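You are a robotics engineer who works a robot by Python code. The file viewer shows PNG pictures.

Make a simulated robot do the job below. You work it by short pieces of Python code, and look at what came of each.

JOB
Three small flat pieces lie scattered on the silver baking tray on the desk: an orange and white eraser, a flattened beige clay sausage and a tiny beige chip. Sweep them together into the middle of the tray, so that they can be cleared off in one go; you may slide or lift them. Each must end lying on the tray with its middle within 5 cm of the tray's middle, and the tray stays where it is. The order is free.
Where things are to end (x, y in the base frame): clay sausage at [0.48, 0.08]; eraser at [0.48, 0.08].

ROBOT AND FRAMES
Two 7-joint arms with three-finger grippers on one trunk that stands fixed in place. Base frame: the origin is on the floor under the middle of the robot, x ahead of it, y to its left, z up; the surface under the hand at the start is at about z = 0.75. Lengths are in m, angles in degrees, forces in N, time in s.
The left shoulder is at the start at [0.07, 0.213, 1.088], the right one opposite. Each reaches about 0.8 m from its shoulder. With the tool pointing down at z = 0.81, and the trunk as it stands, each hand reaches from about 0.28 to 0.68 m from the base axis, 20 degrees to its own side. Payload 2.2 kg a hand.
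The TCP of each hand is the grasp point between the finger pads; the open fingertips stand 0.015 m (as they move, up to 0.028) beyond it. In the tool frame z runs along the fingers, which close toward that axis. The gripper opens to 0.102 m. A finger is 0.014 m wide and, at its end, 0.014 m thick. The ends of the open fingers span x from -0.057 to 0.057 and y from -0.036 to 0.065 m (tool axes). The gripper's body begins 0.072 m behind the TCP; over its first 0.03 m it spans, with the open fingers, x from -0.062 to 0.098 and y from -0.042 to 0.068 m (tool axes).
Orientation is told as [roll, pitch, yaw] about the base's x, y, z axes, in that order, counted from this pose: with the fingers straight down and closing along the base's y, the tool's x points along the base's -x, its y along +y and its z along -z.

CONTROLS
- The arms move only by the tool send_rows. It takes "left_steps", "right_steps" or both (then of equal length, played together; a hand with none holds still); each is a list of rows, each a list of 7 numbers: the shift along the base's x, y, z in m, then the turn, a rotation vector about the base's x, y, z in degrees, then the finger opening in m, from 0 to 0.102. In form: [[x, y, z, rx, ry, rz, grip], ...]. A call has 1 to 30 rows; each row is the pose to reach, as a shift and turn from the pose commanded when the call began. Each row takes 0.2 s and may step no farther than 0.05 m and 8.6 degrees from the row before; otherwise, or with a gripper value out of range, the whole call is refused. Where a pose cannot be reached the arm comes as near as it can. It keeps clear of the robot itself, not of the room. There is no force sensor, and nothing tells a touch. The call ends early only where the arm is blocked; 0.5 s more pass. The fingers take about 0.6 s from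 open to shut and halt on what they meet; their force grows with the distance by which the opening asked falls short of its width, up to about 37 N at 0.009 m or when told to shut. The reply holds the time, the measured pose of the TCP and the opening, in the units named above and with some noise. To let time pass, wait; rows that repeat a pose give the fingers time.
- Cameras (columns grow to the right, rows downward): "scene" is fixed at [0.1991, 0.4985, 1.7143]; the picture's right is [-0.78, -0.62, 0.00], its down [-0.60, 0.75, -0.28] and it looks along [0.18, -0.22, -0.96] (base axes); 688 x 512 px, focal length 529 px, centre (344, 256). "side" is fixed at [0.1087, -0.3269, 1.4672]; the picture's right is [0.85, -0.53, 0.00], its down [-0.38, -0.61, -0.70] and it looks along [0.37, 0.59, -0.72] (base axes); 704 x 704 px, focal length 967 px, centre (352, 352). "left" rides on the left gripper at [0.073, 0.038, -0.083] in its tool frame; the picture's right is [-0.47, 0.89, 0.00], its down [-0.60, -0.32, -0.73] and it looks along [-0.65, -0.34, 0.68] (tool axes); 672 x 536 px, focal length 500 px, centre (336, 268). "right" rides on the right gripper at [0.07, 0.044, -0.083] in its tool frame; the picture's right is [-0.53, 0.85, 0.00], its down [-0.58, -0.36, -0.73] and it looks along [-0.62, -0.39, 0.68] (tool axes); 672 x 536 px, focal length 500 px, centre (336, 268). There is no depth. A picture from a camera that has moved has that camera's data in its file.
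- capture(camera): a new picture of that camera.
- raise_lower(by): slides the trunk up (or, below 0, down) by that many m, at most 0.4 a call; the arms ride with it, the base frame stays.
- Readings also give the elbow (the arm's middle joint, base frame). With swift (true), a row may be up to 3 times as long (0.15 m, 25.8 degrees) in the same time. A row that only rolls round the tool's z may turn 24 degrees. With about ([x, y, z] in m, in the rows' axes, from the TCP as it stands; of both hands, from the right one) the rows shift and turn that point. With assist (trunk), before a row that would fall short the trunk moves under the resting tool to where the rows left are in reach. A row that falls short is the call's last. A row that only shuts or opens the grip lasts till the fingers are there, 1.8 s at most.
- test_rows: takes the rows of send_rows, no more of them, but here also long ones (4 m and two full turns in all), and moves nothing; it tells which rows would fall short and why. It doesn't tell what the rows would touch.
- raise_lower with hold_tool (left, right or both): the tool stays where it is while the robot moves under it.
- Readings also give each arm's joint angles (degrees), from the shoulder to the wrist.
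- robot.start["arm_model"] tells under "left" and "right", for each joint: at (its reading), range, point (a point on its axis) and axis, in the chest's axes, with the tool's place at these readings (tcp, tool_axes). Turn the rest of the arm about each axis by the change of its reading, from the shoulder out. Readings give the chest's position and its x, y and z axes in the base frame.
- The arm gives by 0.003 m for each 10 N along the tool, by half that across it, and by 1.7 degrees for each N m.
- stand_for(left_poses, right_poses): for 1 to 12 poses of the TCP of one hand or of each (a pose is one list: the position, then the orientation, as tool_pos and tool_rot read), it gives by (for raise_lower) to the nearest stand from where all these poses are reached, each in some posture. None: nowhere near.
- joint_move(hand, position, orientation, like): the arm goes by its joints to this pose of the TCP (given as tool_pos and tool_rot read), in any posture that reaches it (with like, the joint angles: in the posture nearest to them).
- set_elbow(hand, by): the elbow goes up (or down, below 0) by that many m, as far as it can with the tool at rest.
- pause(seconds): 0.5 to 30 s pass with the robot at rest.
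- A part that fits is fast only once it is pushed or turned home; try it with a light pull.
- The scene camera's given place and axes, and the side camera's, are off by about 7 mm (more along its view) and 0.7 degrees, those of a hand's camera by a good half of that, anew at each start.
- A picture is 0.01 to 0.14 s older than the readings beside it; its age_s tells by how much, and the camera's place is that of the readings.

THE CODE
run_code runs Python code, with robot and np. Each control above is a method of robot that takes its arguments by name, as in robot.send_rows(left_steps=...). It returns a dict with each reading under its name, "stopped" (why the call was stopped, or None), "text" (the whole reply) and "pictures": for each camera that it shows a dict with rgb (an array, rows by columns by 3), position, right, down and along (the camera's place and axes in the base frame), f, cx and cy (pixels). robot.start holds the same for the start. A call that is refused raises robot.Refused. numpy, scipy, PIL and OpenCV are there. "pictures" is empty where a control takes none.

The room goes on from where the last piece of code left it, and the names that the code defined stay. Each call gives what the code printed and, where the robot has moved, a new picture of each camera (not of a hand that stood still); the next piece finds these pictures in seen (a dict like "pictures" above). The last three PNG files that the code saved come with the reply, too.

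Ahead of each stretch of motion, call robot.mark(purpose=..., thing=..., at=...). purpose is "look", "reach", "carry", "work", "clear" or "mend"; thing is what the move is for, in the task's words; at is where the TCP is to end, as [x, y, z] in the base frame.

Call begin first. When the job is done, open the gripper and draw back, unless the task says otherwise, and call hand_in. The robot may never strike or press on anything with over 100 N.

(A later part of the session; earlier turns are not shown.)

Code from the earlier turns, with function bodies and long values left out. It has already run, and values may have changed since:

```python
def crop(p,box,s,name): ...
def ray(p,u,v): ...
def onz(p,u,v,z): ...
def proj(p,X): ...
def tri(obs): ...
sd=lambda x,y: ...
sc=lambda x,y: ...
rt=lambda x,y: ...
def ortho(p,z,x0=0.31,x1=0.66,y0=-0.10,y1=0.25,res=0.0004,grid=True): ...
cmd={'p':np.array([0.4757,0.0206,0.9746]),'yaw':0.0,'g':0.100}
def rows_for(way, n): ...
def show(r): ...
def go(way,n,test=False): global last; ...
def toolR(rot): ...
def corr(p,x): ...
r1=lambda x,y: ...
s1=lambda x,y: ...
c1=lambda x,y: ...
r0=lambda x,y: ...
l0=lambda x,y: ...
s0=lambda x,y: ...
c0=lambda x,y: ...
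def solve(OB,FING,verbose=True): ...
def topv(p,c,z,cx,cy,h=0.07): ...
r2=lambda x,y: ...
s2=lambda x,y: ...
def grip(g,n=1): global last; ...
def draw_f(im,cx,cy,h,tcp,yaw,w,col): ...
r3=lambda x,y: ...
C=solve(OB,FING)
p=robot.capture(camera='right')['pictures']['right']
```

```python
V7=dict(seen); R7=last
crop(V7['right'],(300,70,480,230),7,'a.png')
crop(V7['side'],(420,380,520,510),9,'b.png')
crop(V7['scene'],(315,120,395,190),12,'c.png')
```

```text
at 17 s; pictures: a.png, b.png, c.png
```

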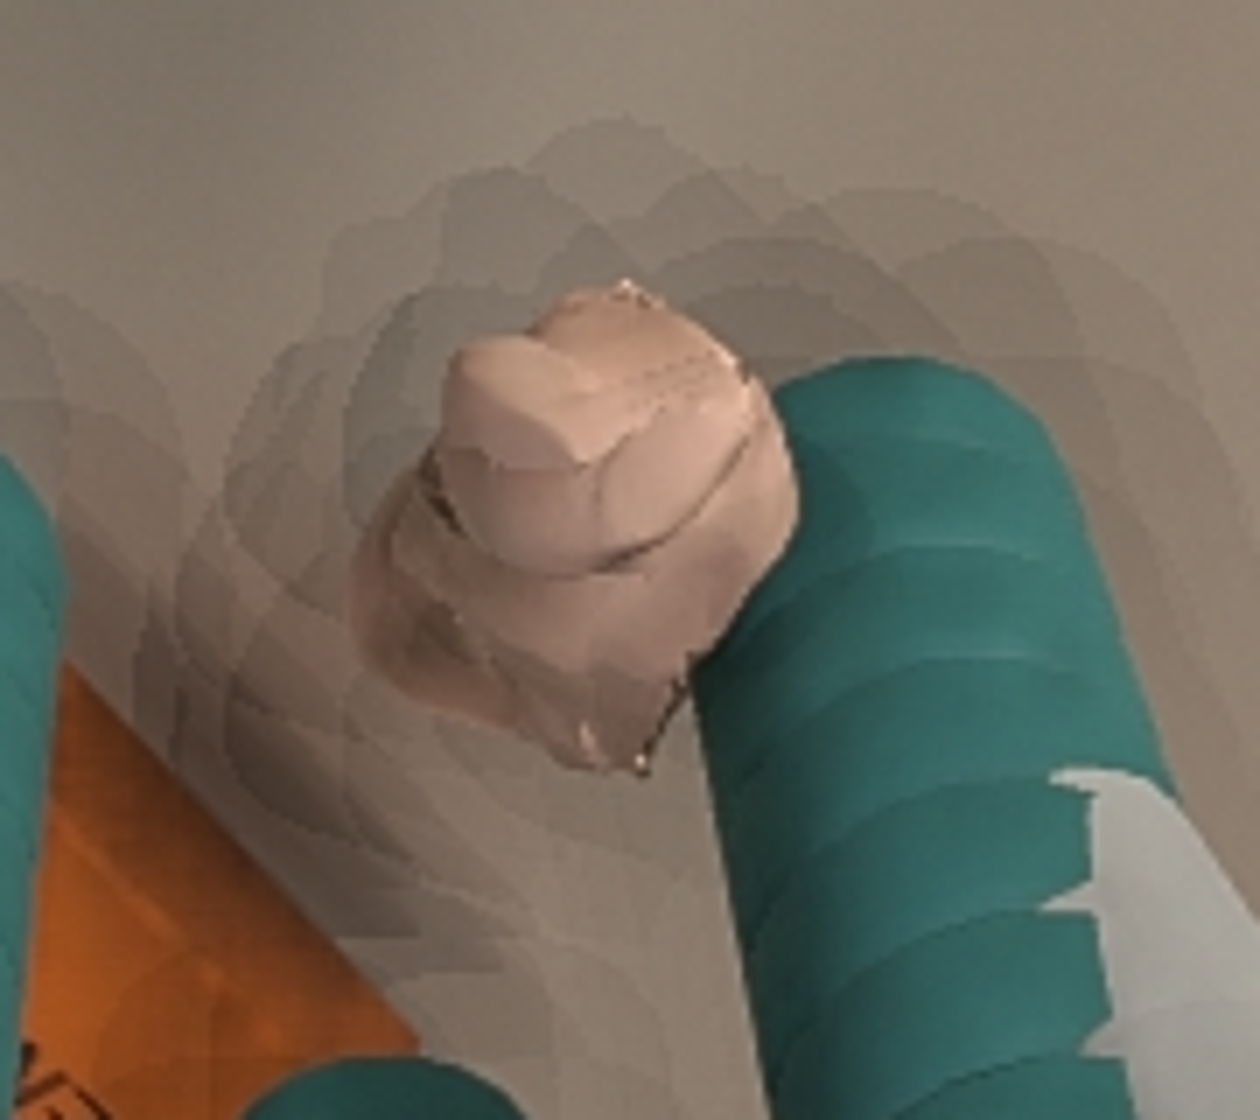

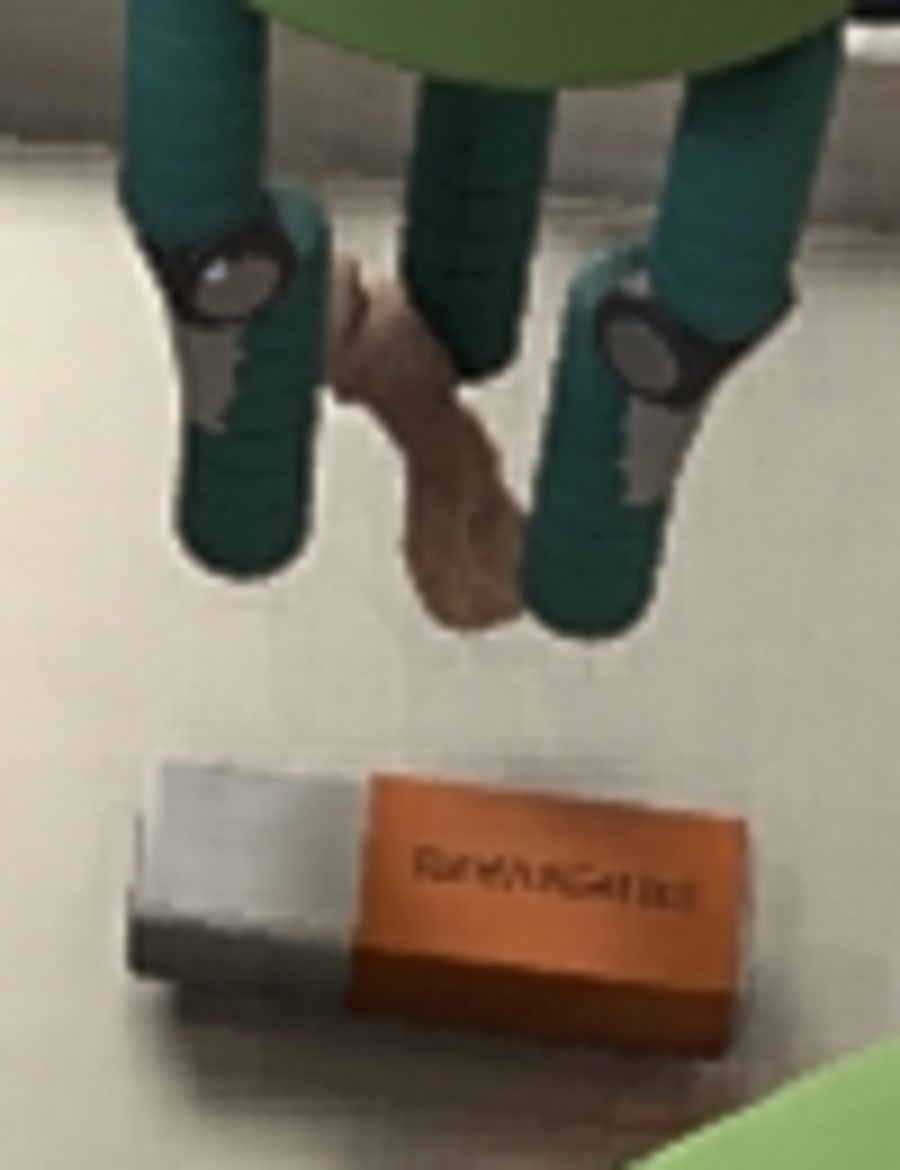

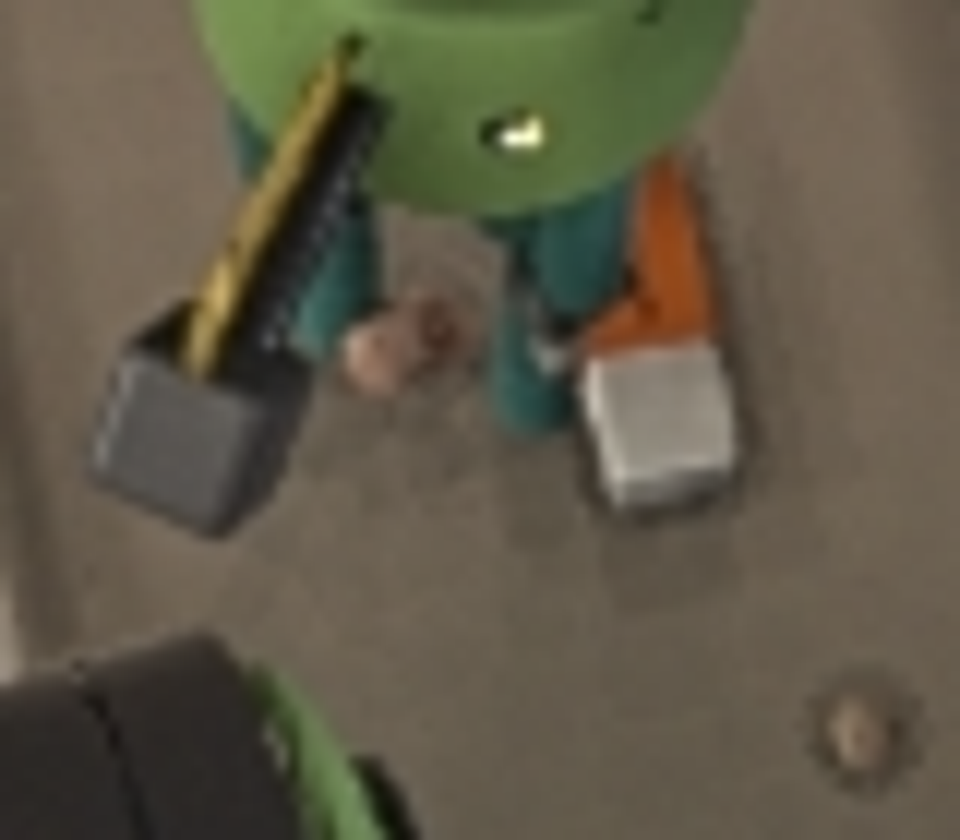

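```python
cs=lambda V,c:corr(V[c],C[c])
def T(V,**k):
    X,e=tri([(cs(V,c),*uv) for c,uv in k.items()]); return X.round(4),e
print('head',T(V7,side=(471.5,443),right=(367,154),scene=(315+435/12-.5,120+325/12-.5)))
print('tip',T(V7,side=(458,410),right=(374,127),scene=(315+375/12-.5,120+360/12-.5)))
print('fingerA',T(V7,side=(420+462/9-.5,380+325/9-.5),right=(300+905/7,70+545/7)))
print('chip',T(V7,side=(378.7,489.5),right=(18,27),scene=(315+860/12-.5,120+732/12-.5)))
a=robot.capture(camera='side'); b=robot.capture(camera='right')
print(a['time'])
crop(b['pictures']['right'],(300,70,480,230),5,'a.png')
crop(a['pictures']['side'],(420,380,520,510),7,'b.png')
crop(V7['right'],(0,0,120,100),6,'c.png')
```

```text
head (array([0.4957, 0.0901, 0.7732]), [[0.1, -0.1], [2.9, 2.1], [0.3, 0.5]])
tip (array([0.4916, 0.1123, 0.7986]), [[-2.2, 1.0], [10.8, 9.8], [0.1, 0.5]])
fingerA (array([0.5052, 0.1064, 0.7896]), [[0.0, -0.0], [-0.3, -0.2]])
chip (array([0.4003, 0.0993, 0.7602]), [[-0.1, -0.4], [2.4, 2.2], [0.1, 0.3]])
Traceback (most recent call last):
  File "code21", line 10, in <module>
    print(a['time'])
          ~^^^^^^^^
KeyError: 'time'
at 17 s; pictures: none, as the robot has not moved
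```

```python
print(a['text'])
crop(b['pictures']['right'],(300,70,480,230),5,'a.png')
crop(a['pictures']['side'],(420,380,520,510),7,'b.png')
l=robot.capture(camera='left')['pictures']['left']
crop(l,(40,160,240,340),6,'c.png')
```

```text
taken
at 17 s; pictures: a.png, b.png, c.png
```

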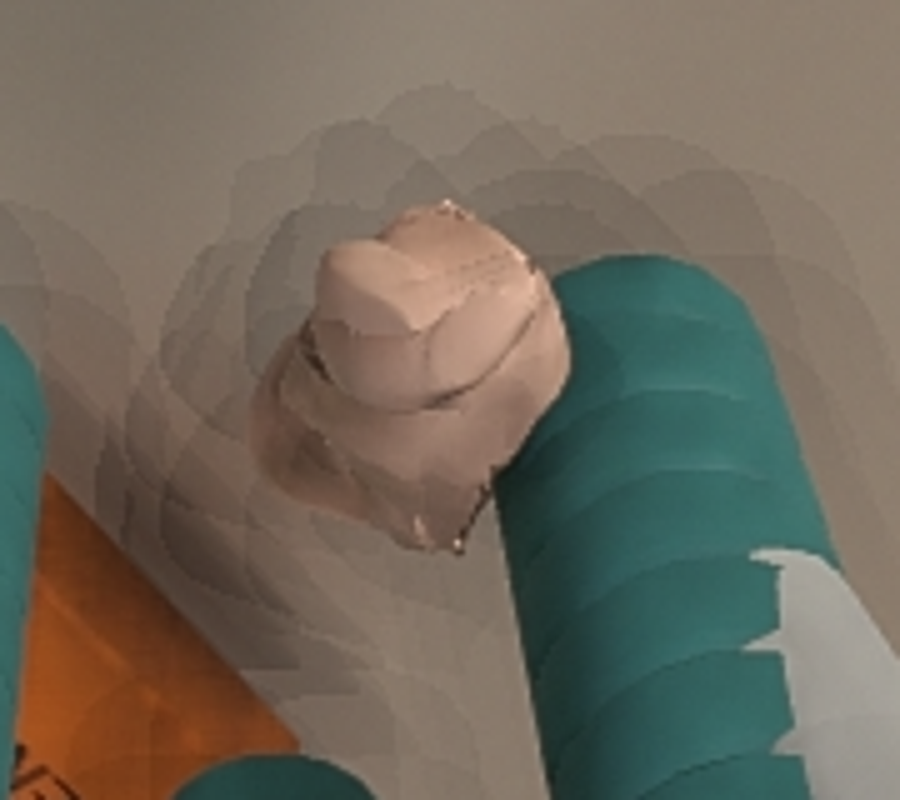

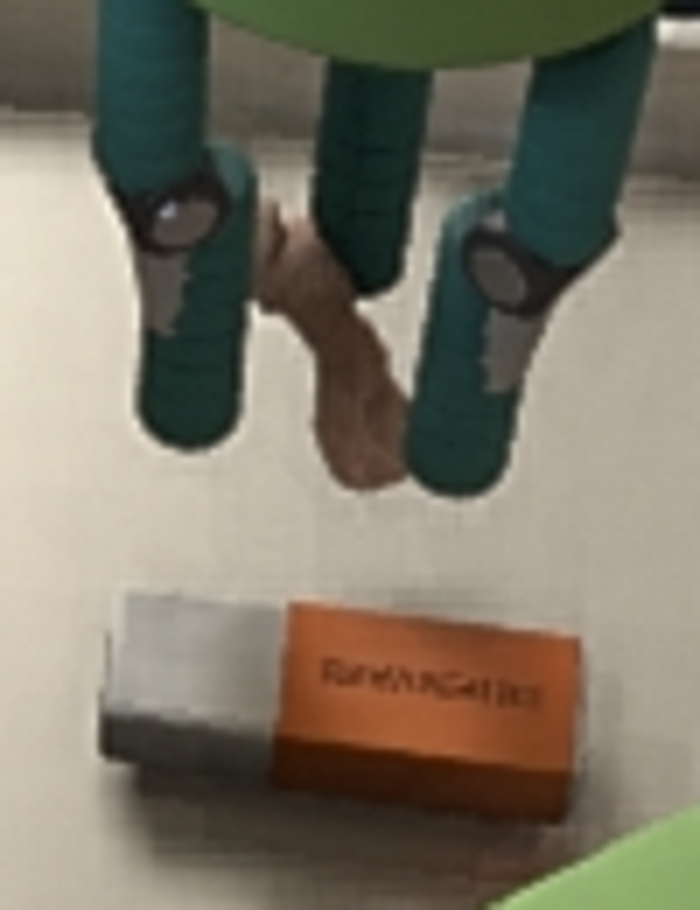

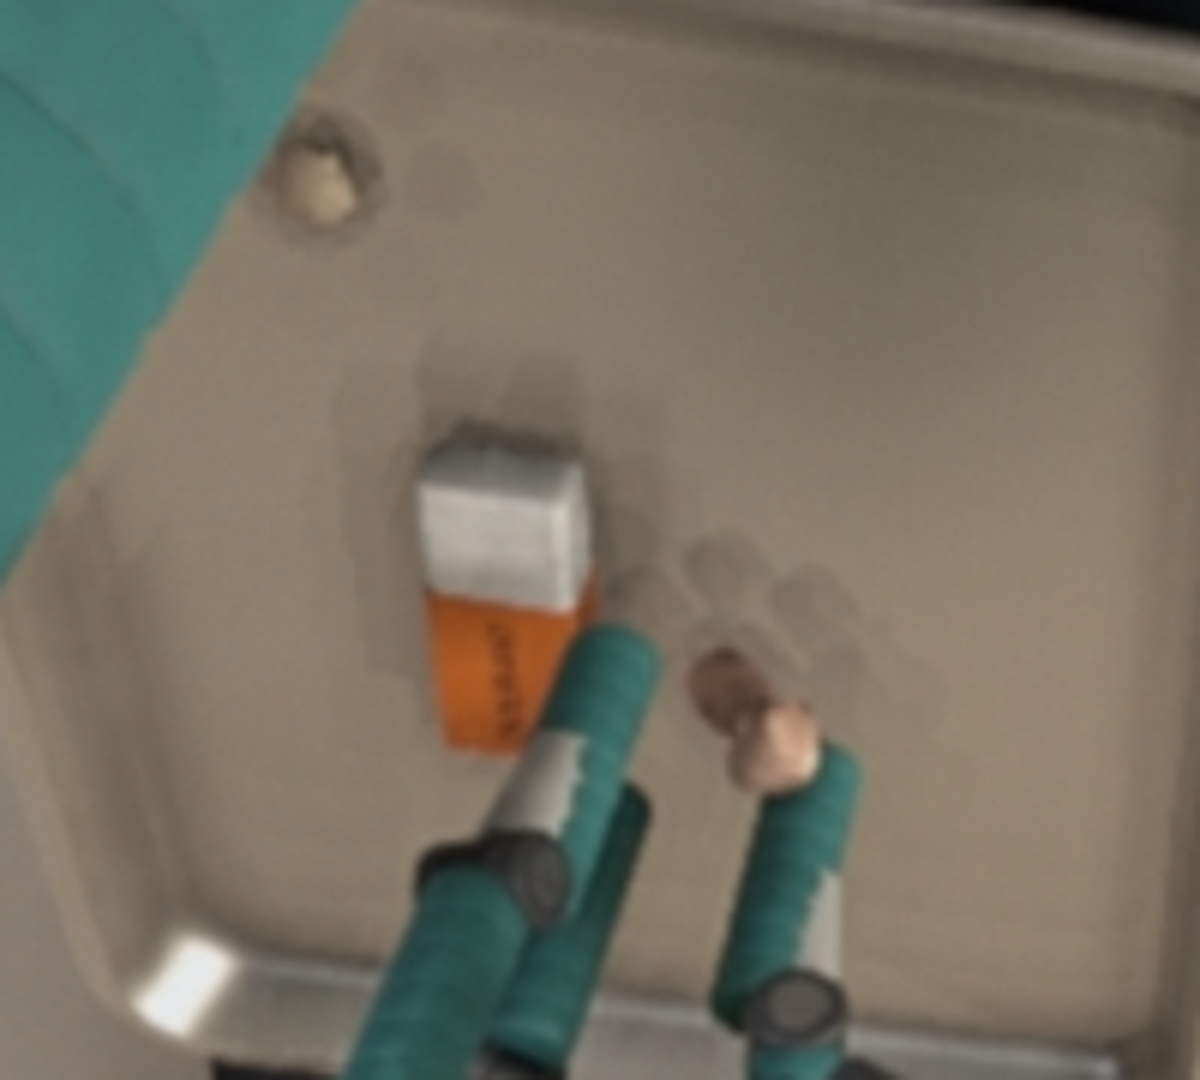

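```python
robot.mark(purpose='mend',thing='clay sausage',at=[0.490,0.094,0.782])
r=go([(0.4895,0.0915,0.802,-45,0.026),(0.4895,0.0940,0.7822,-45,0.026)],7)
def looks(box_r=(260,50,500,270),box_s=(410,380,530,510)):
    a=robot.capture(camera='side')['pictures']['side']; b=robot.capture(camera='right')['pictures']['right']; l=robot.capture(camera='left')['pictures']['left']
    crop(b,box_r,5,'a.png'); crop(a,box_s,8,'b.png'); crop(l,(60,170,240,330),6,'c.png')
    return {'side':a,'right':b,'left':l}
V8=looks()
```

```text
t 18.8 stopped None [0.4902, 0.0918, 0.7846] [-0.3, -0.3, -45.0] w 0.024 [83.6, -6.8, -99.3, 61.0, -91.6, 79.9, -66.6] chest [0.0002, -0.0001, 1.0873]
at 19 s; pictures: scene, right, side, a.png, b.png, c.png
```

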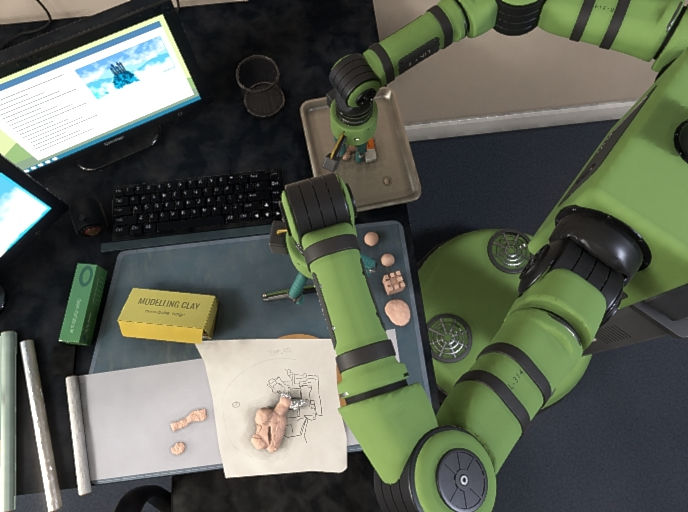

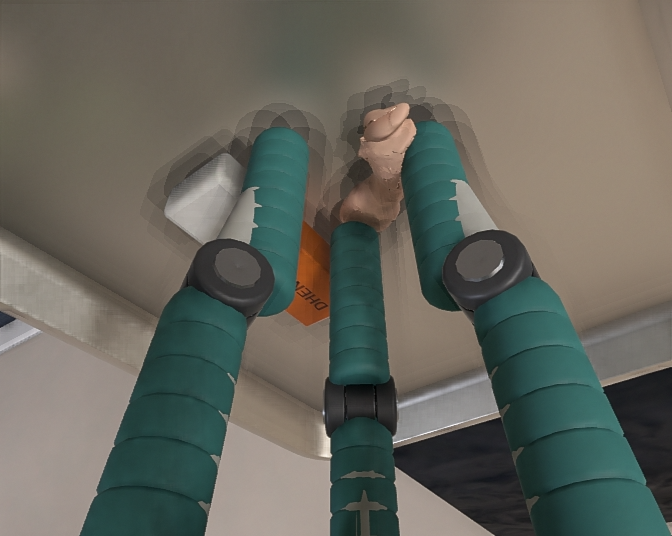

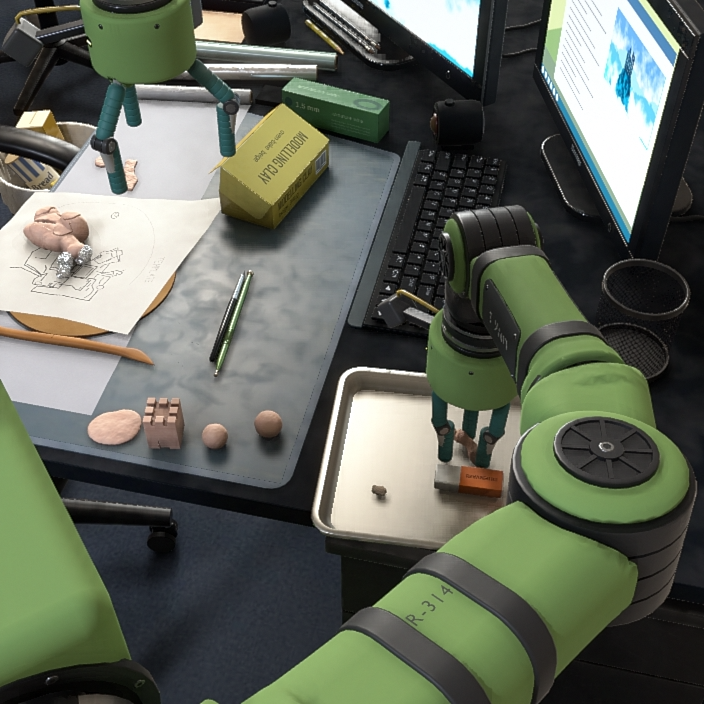

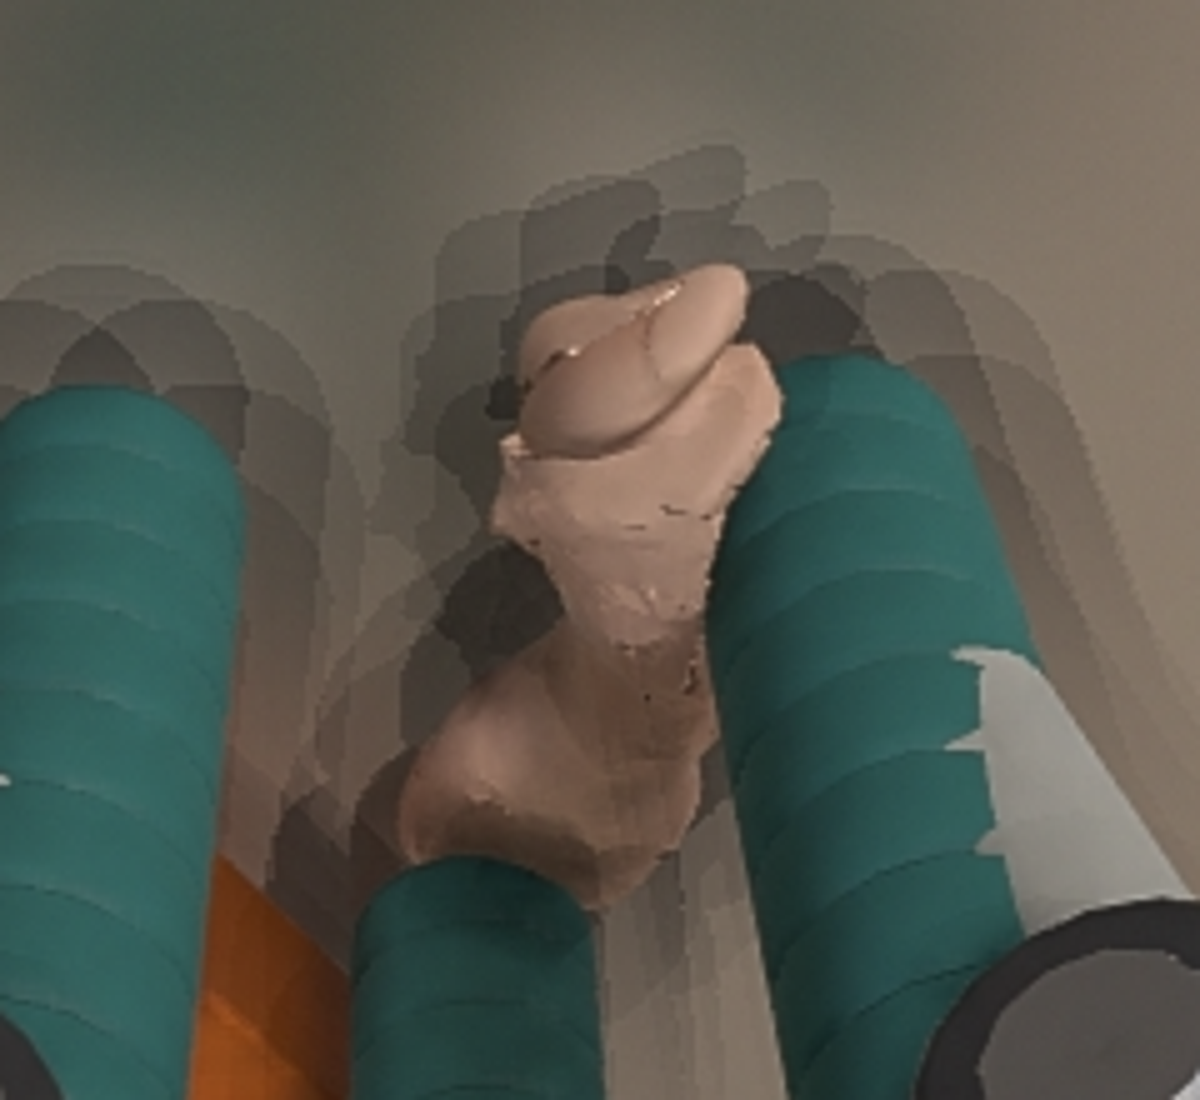

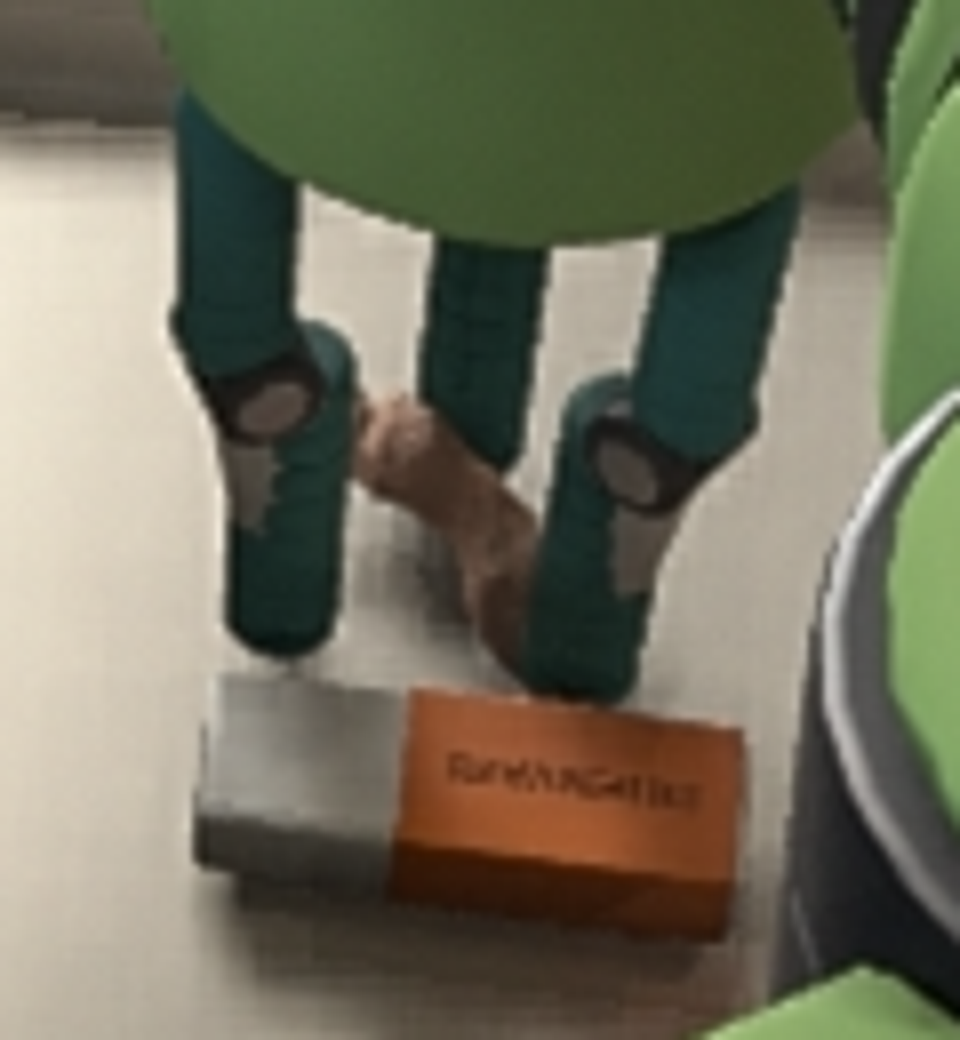

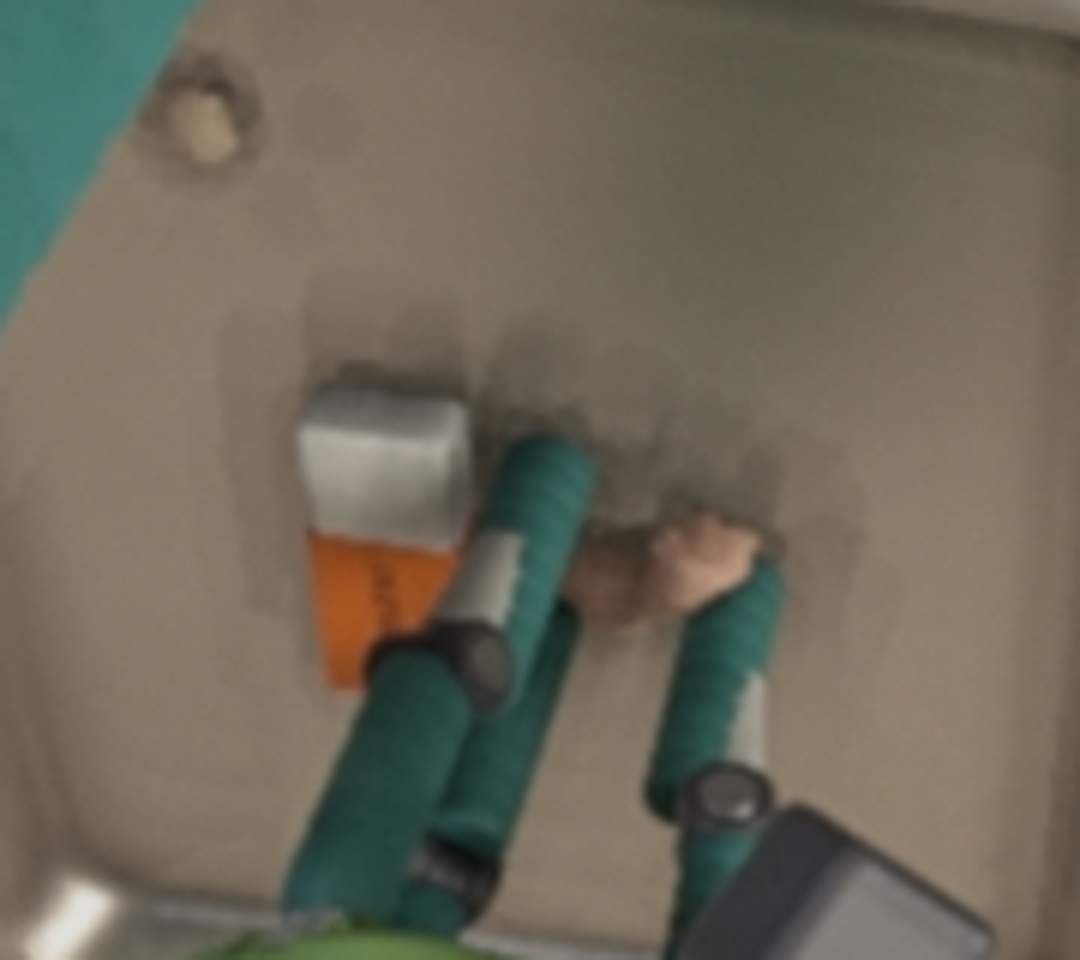

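```python
rf=lambda w:0.0319+(w-0.002-0.0481)/2
u2=lambda a:np.array([np.cos(np.radians(a)),np.sin(np.radians(a))])
Cp=cmd['p'][:2]+rf(0.026)*u2(-75)
rows=[]
for i in range(1,6):
    s=min(i/4,1); sg=(i-1)/4
    yaw=-45-15*s; t=Cp-rf(0.026+0.016*s)*u2(yaw-30)
    rows.append([*(t-cmd['p'][:2]).tolist(),0.0005*s,0,0,yaw+45,round(0.026+0.016*sg,4)])
robot.mark(purpose='mend',thing='clay sausage',at=[float(t[0]),float(t[1]),0.783])
r=robot.send_rows(right_steps=rows); last=r; show(r)
cmd['p']=np.array([*t,cmd['p'][2]+0.0005]);cmd['yaw']=yaw;cmd['g']=0.042
print(cmd)
V9=looks()
```

```text
t 20.2 stopped None [0.4956, 0.102, 0.7839] [0.0, -0.1, -60.1] w 0.0404 [83.1, -9.3, -99.0, 56.5, -91.4, 79.8, -53.5] chest [0.0005, -0.0, 1.0873]
{'p': array([0.49463756, 0.10267637, 0.7827    ]), 'yaw': -60, 'g': 0.042}
at 20 s; pictures: scene, right, side, a.png, b.png, c.png
```

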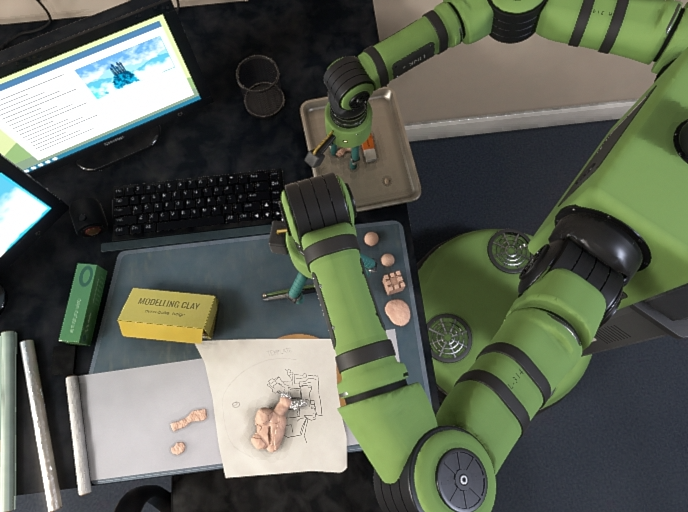

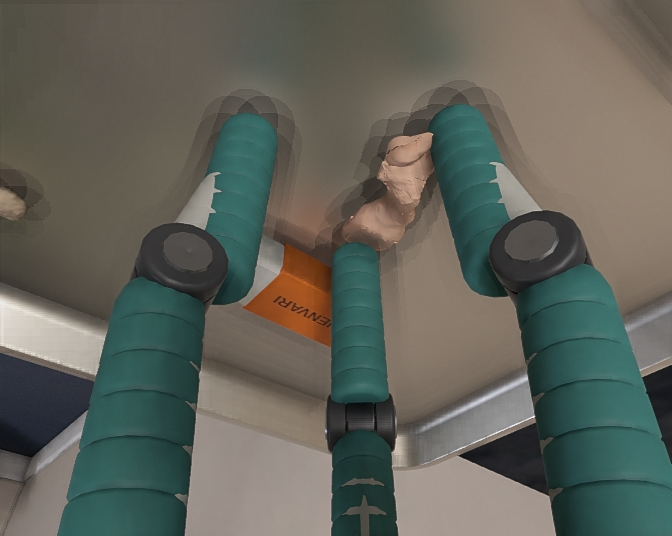

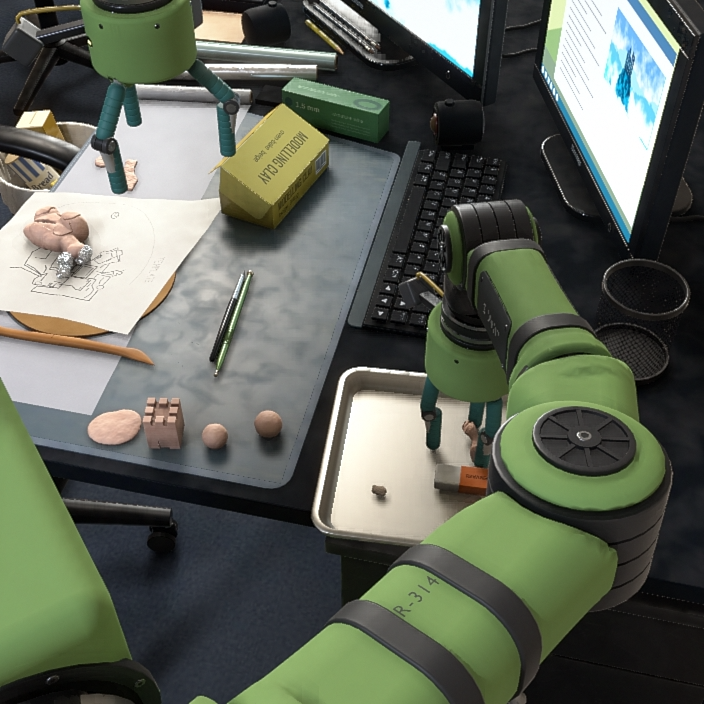

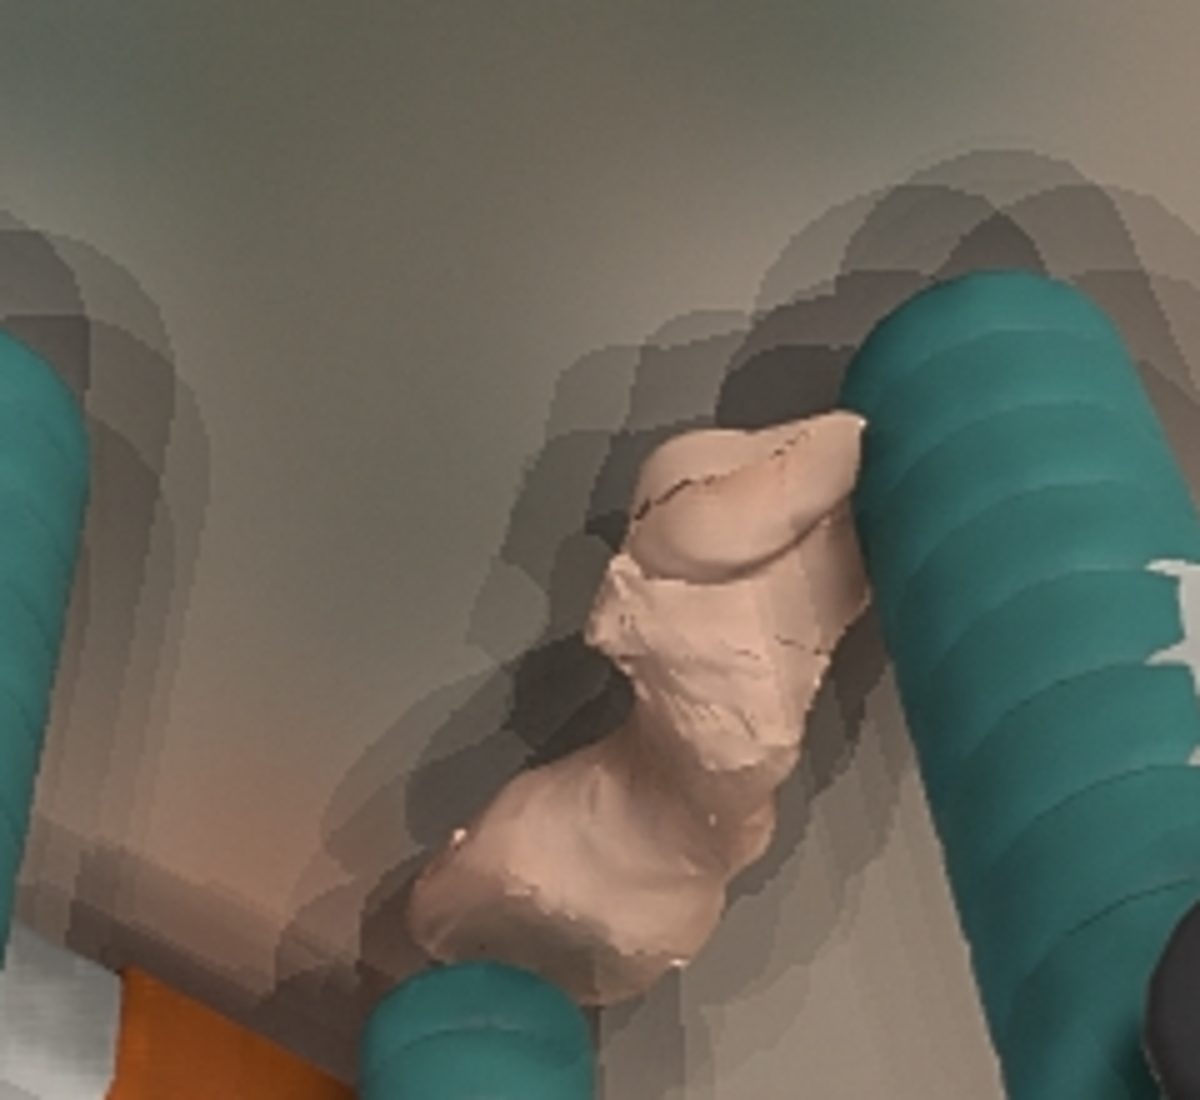

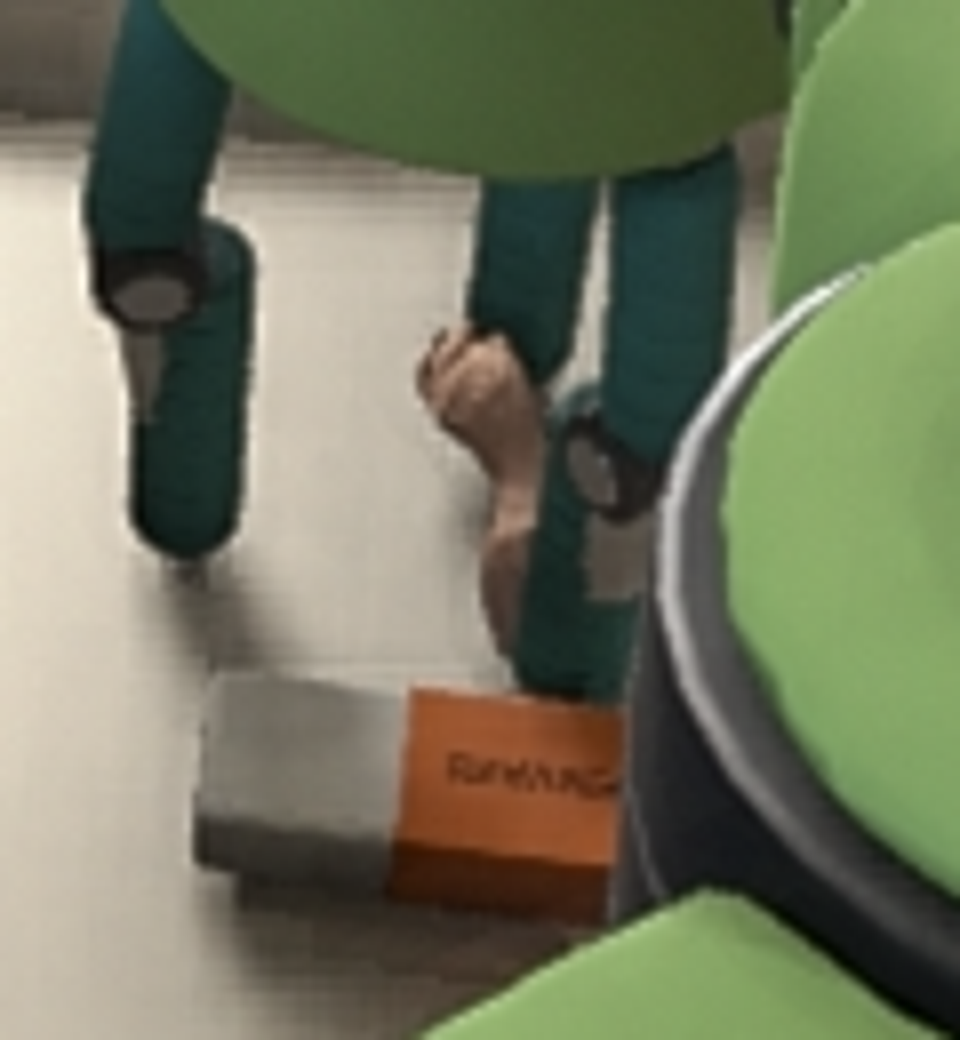

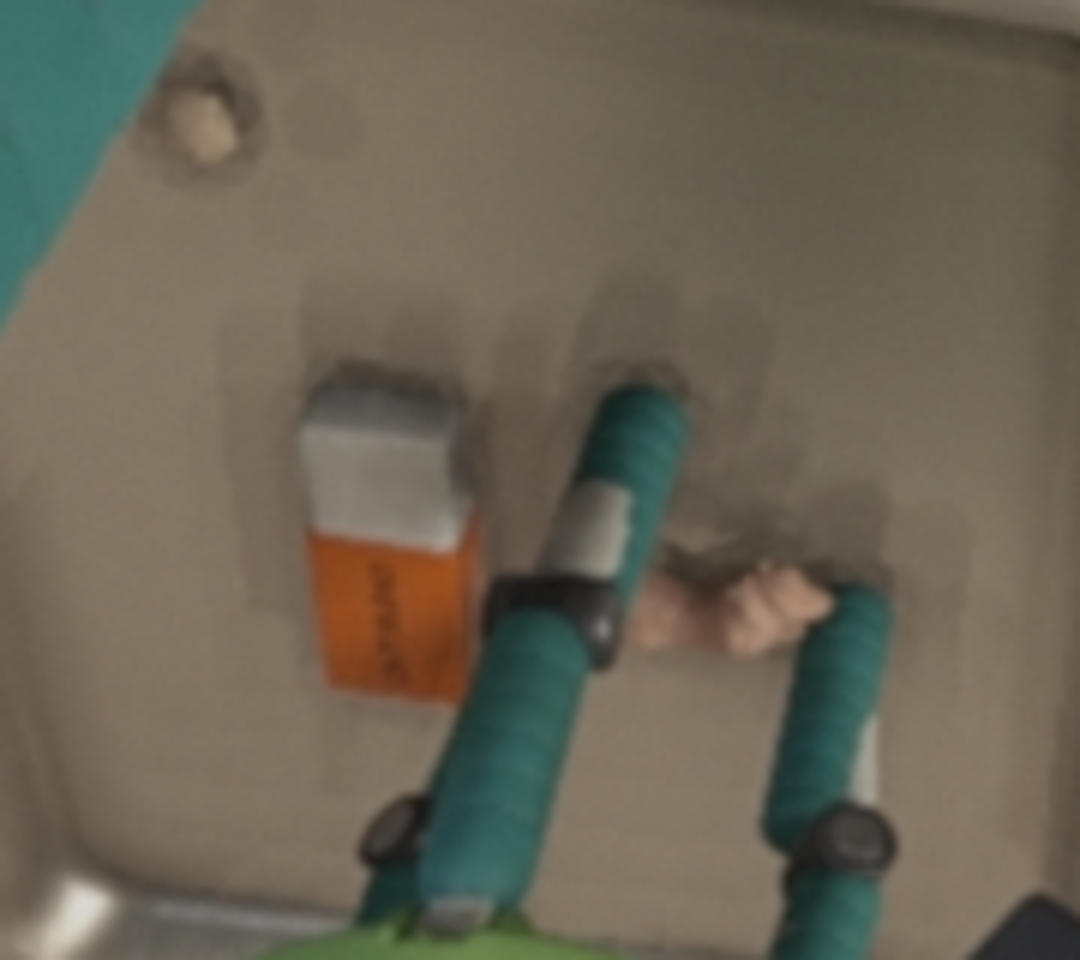

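```python
R9=last
rr_=lambda x,y:(260+x/5-.5,50+y/5-.5)
ss_=lambda x,y:(410+x/8-.5,380+y/8-.5)
ll_=lambda x,y:(60+x/6-.5,170+y/6-.5)
print('tip',T(V9,right=rr_(858,420),side=ss_(468,326),left=ll_(828,600)))
print('knob',T(V9,right=rr_(700,660),side=ss_(488,385),left=ll_(755,625)))
print('neck',T(V9,right=rr_(700,790),side=ss_(515,490),left=ll_(710,620)))
print('head',T(V9,right=rr_(570,880),side=ss_(530,590),left=ll_(655,612)))
for a in (90,210,330):
    rr=0.0319+(R9['right_gripper_width']-0.0481)/2
    X=np.array(R9['right_tool_pos'])+toolR(R9['right_tool_rot'])@np.array([rr*np.cos(np.radians(a)),rr*np.sin(np.radians(a)),0.020]);print(a,X.round(4))
sc9=robot.capture(camera='scene')['pictures']['scene']
crop(sc9,(315,120,395,190),12,'a.png')
crop(V9['right'],(370,100,470,200),10,'b.png')
crop(V9['right'],(310,180,420,280),10,'c.png')
```

```text
tip (array([0.5135, 0.119 , 0.7641]), [[-1.6, 1.2], [-0.5, 0.7], [0.9, 0.8]])
knob (array([0.5078, 0.1086, 0.7682]), [[4.3, 1.4], [-0.9, 0.1], [-0.4, -0.3]])
neck (array([0.507 , 0.0977, 0.7628]), [[-2.9, -3.9], [1.6, -1.3], [-1.2, -0.5]])
head (array([0.502 , 0.088 , 0.7592]), [[2.6, -3.0], [1.4, -2.1], [-2.7, -1.9]])
90 [0.5199 0.116  0.7639]
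210 [0.4956 0.0739 0.7639]
330 [0.4713 0.116  0.7639]
at 20 s; pictures: a.png, b.png, c.png
```

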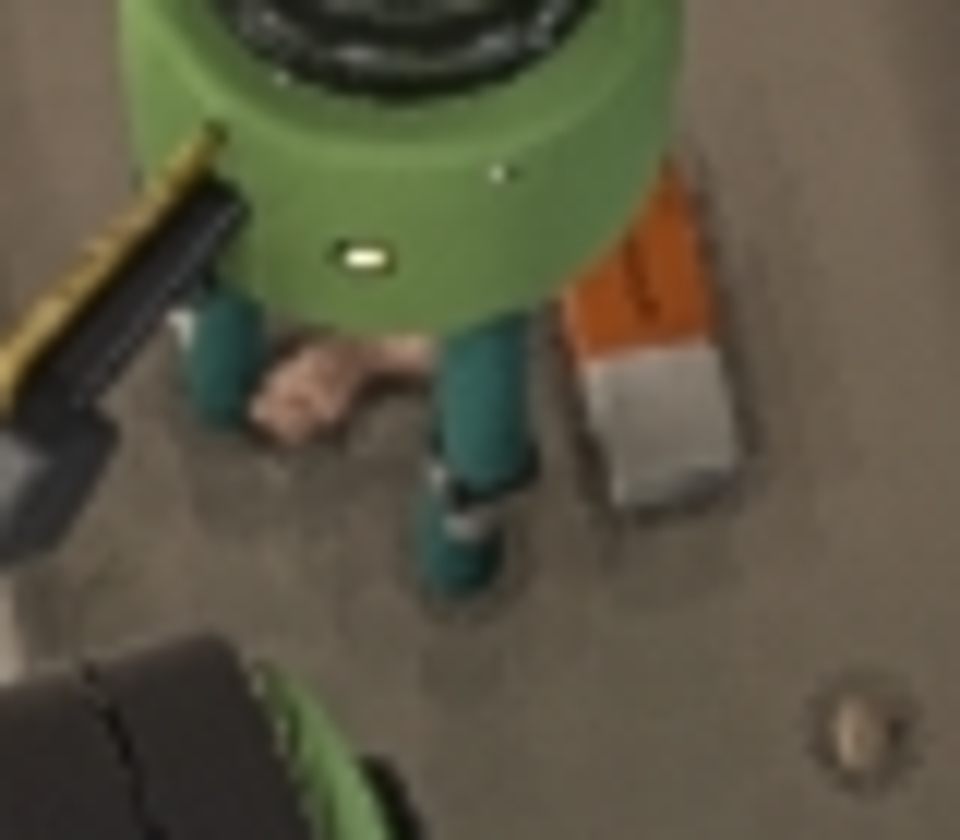

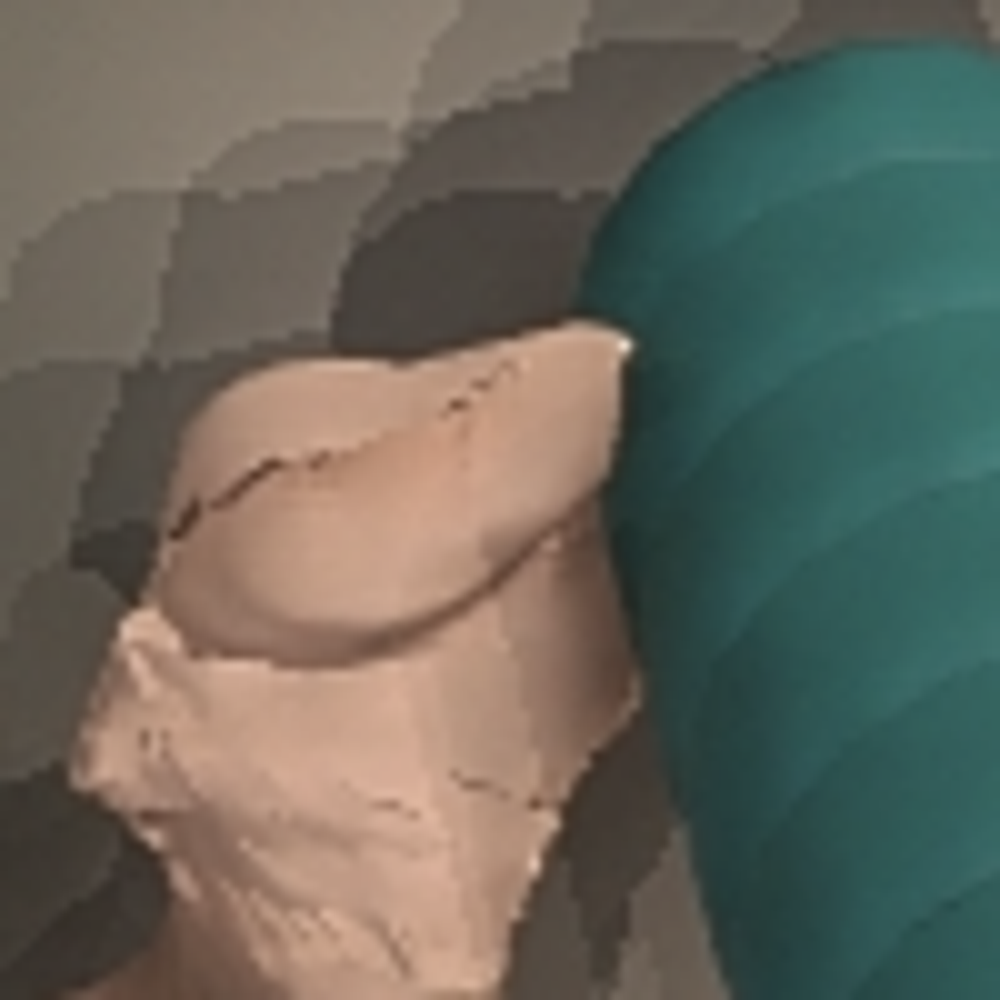

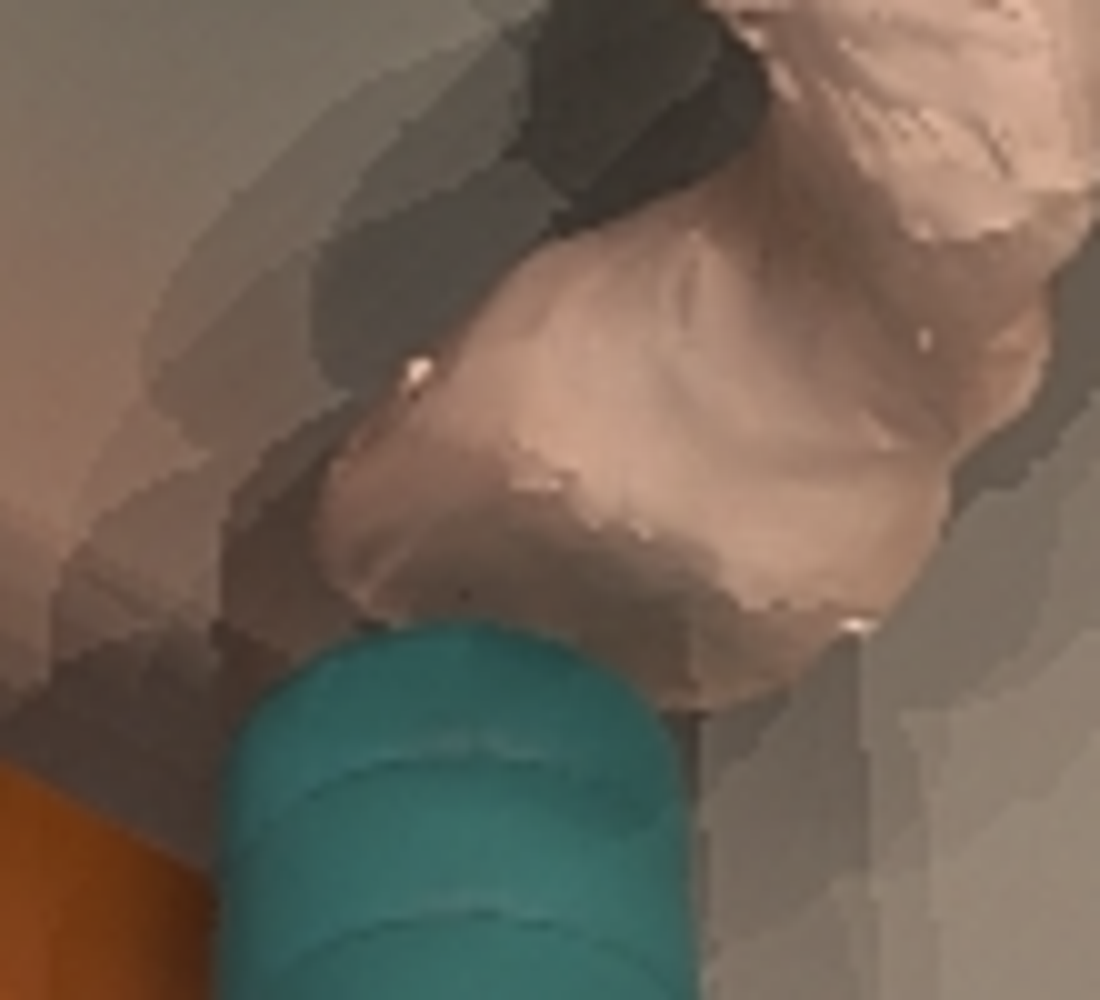

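```python
robot.mark(purpose='clear',thing='clay sausage',at=[0.4956,0.103,0.786])
r=go([(0.4952,0.1030,0.7850,-60,0.053)],2)
V10=looks()
```

```text
t 20.9 stopped None [0.4961, 0.1027, 0.784] [-0.1, -0.1, -60.1] w 0.0513 [83.1, -9.5, -99.0, 56.3, -91.3, 80.0, -53.6] chest [0.001, -0.0009, 1.0877]
at 21 s; pictures: scene, right, side, a.png, b.png, c.png
```

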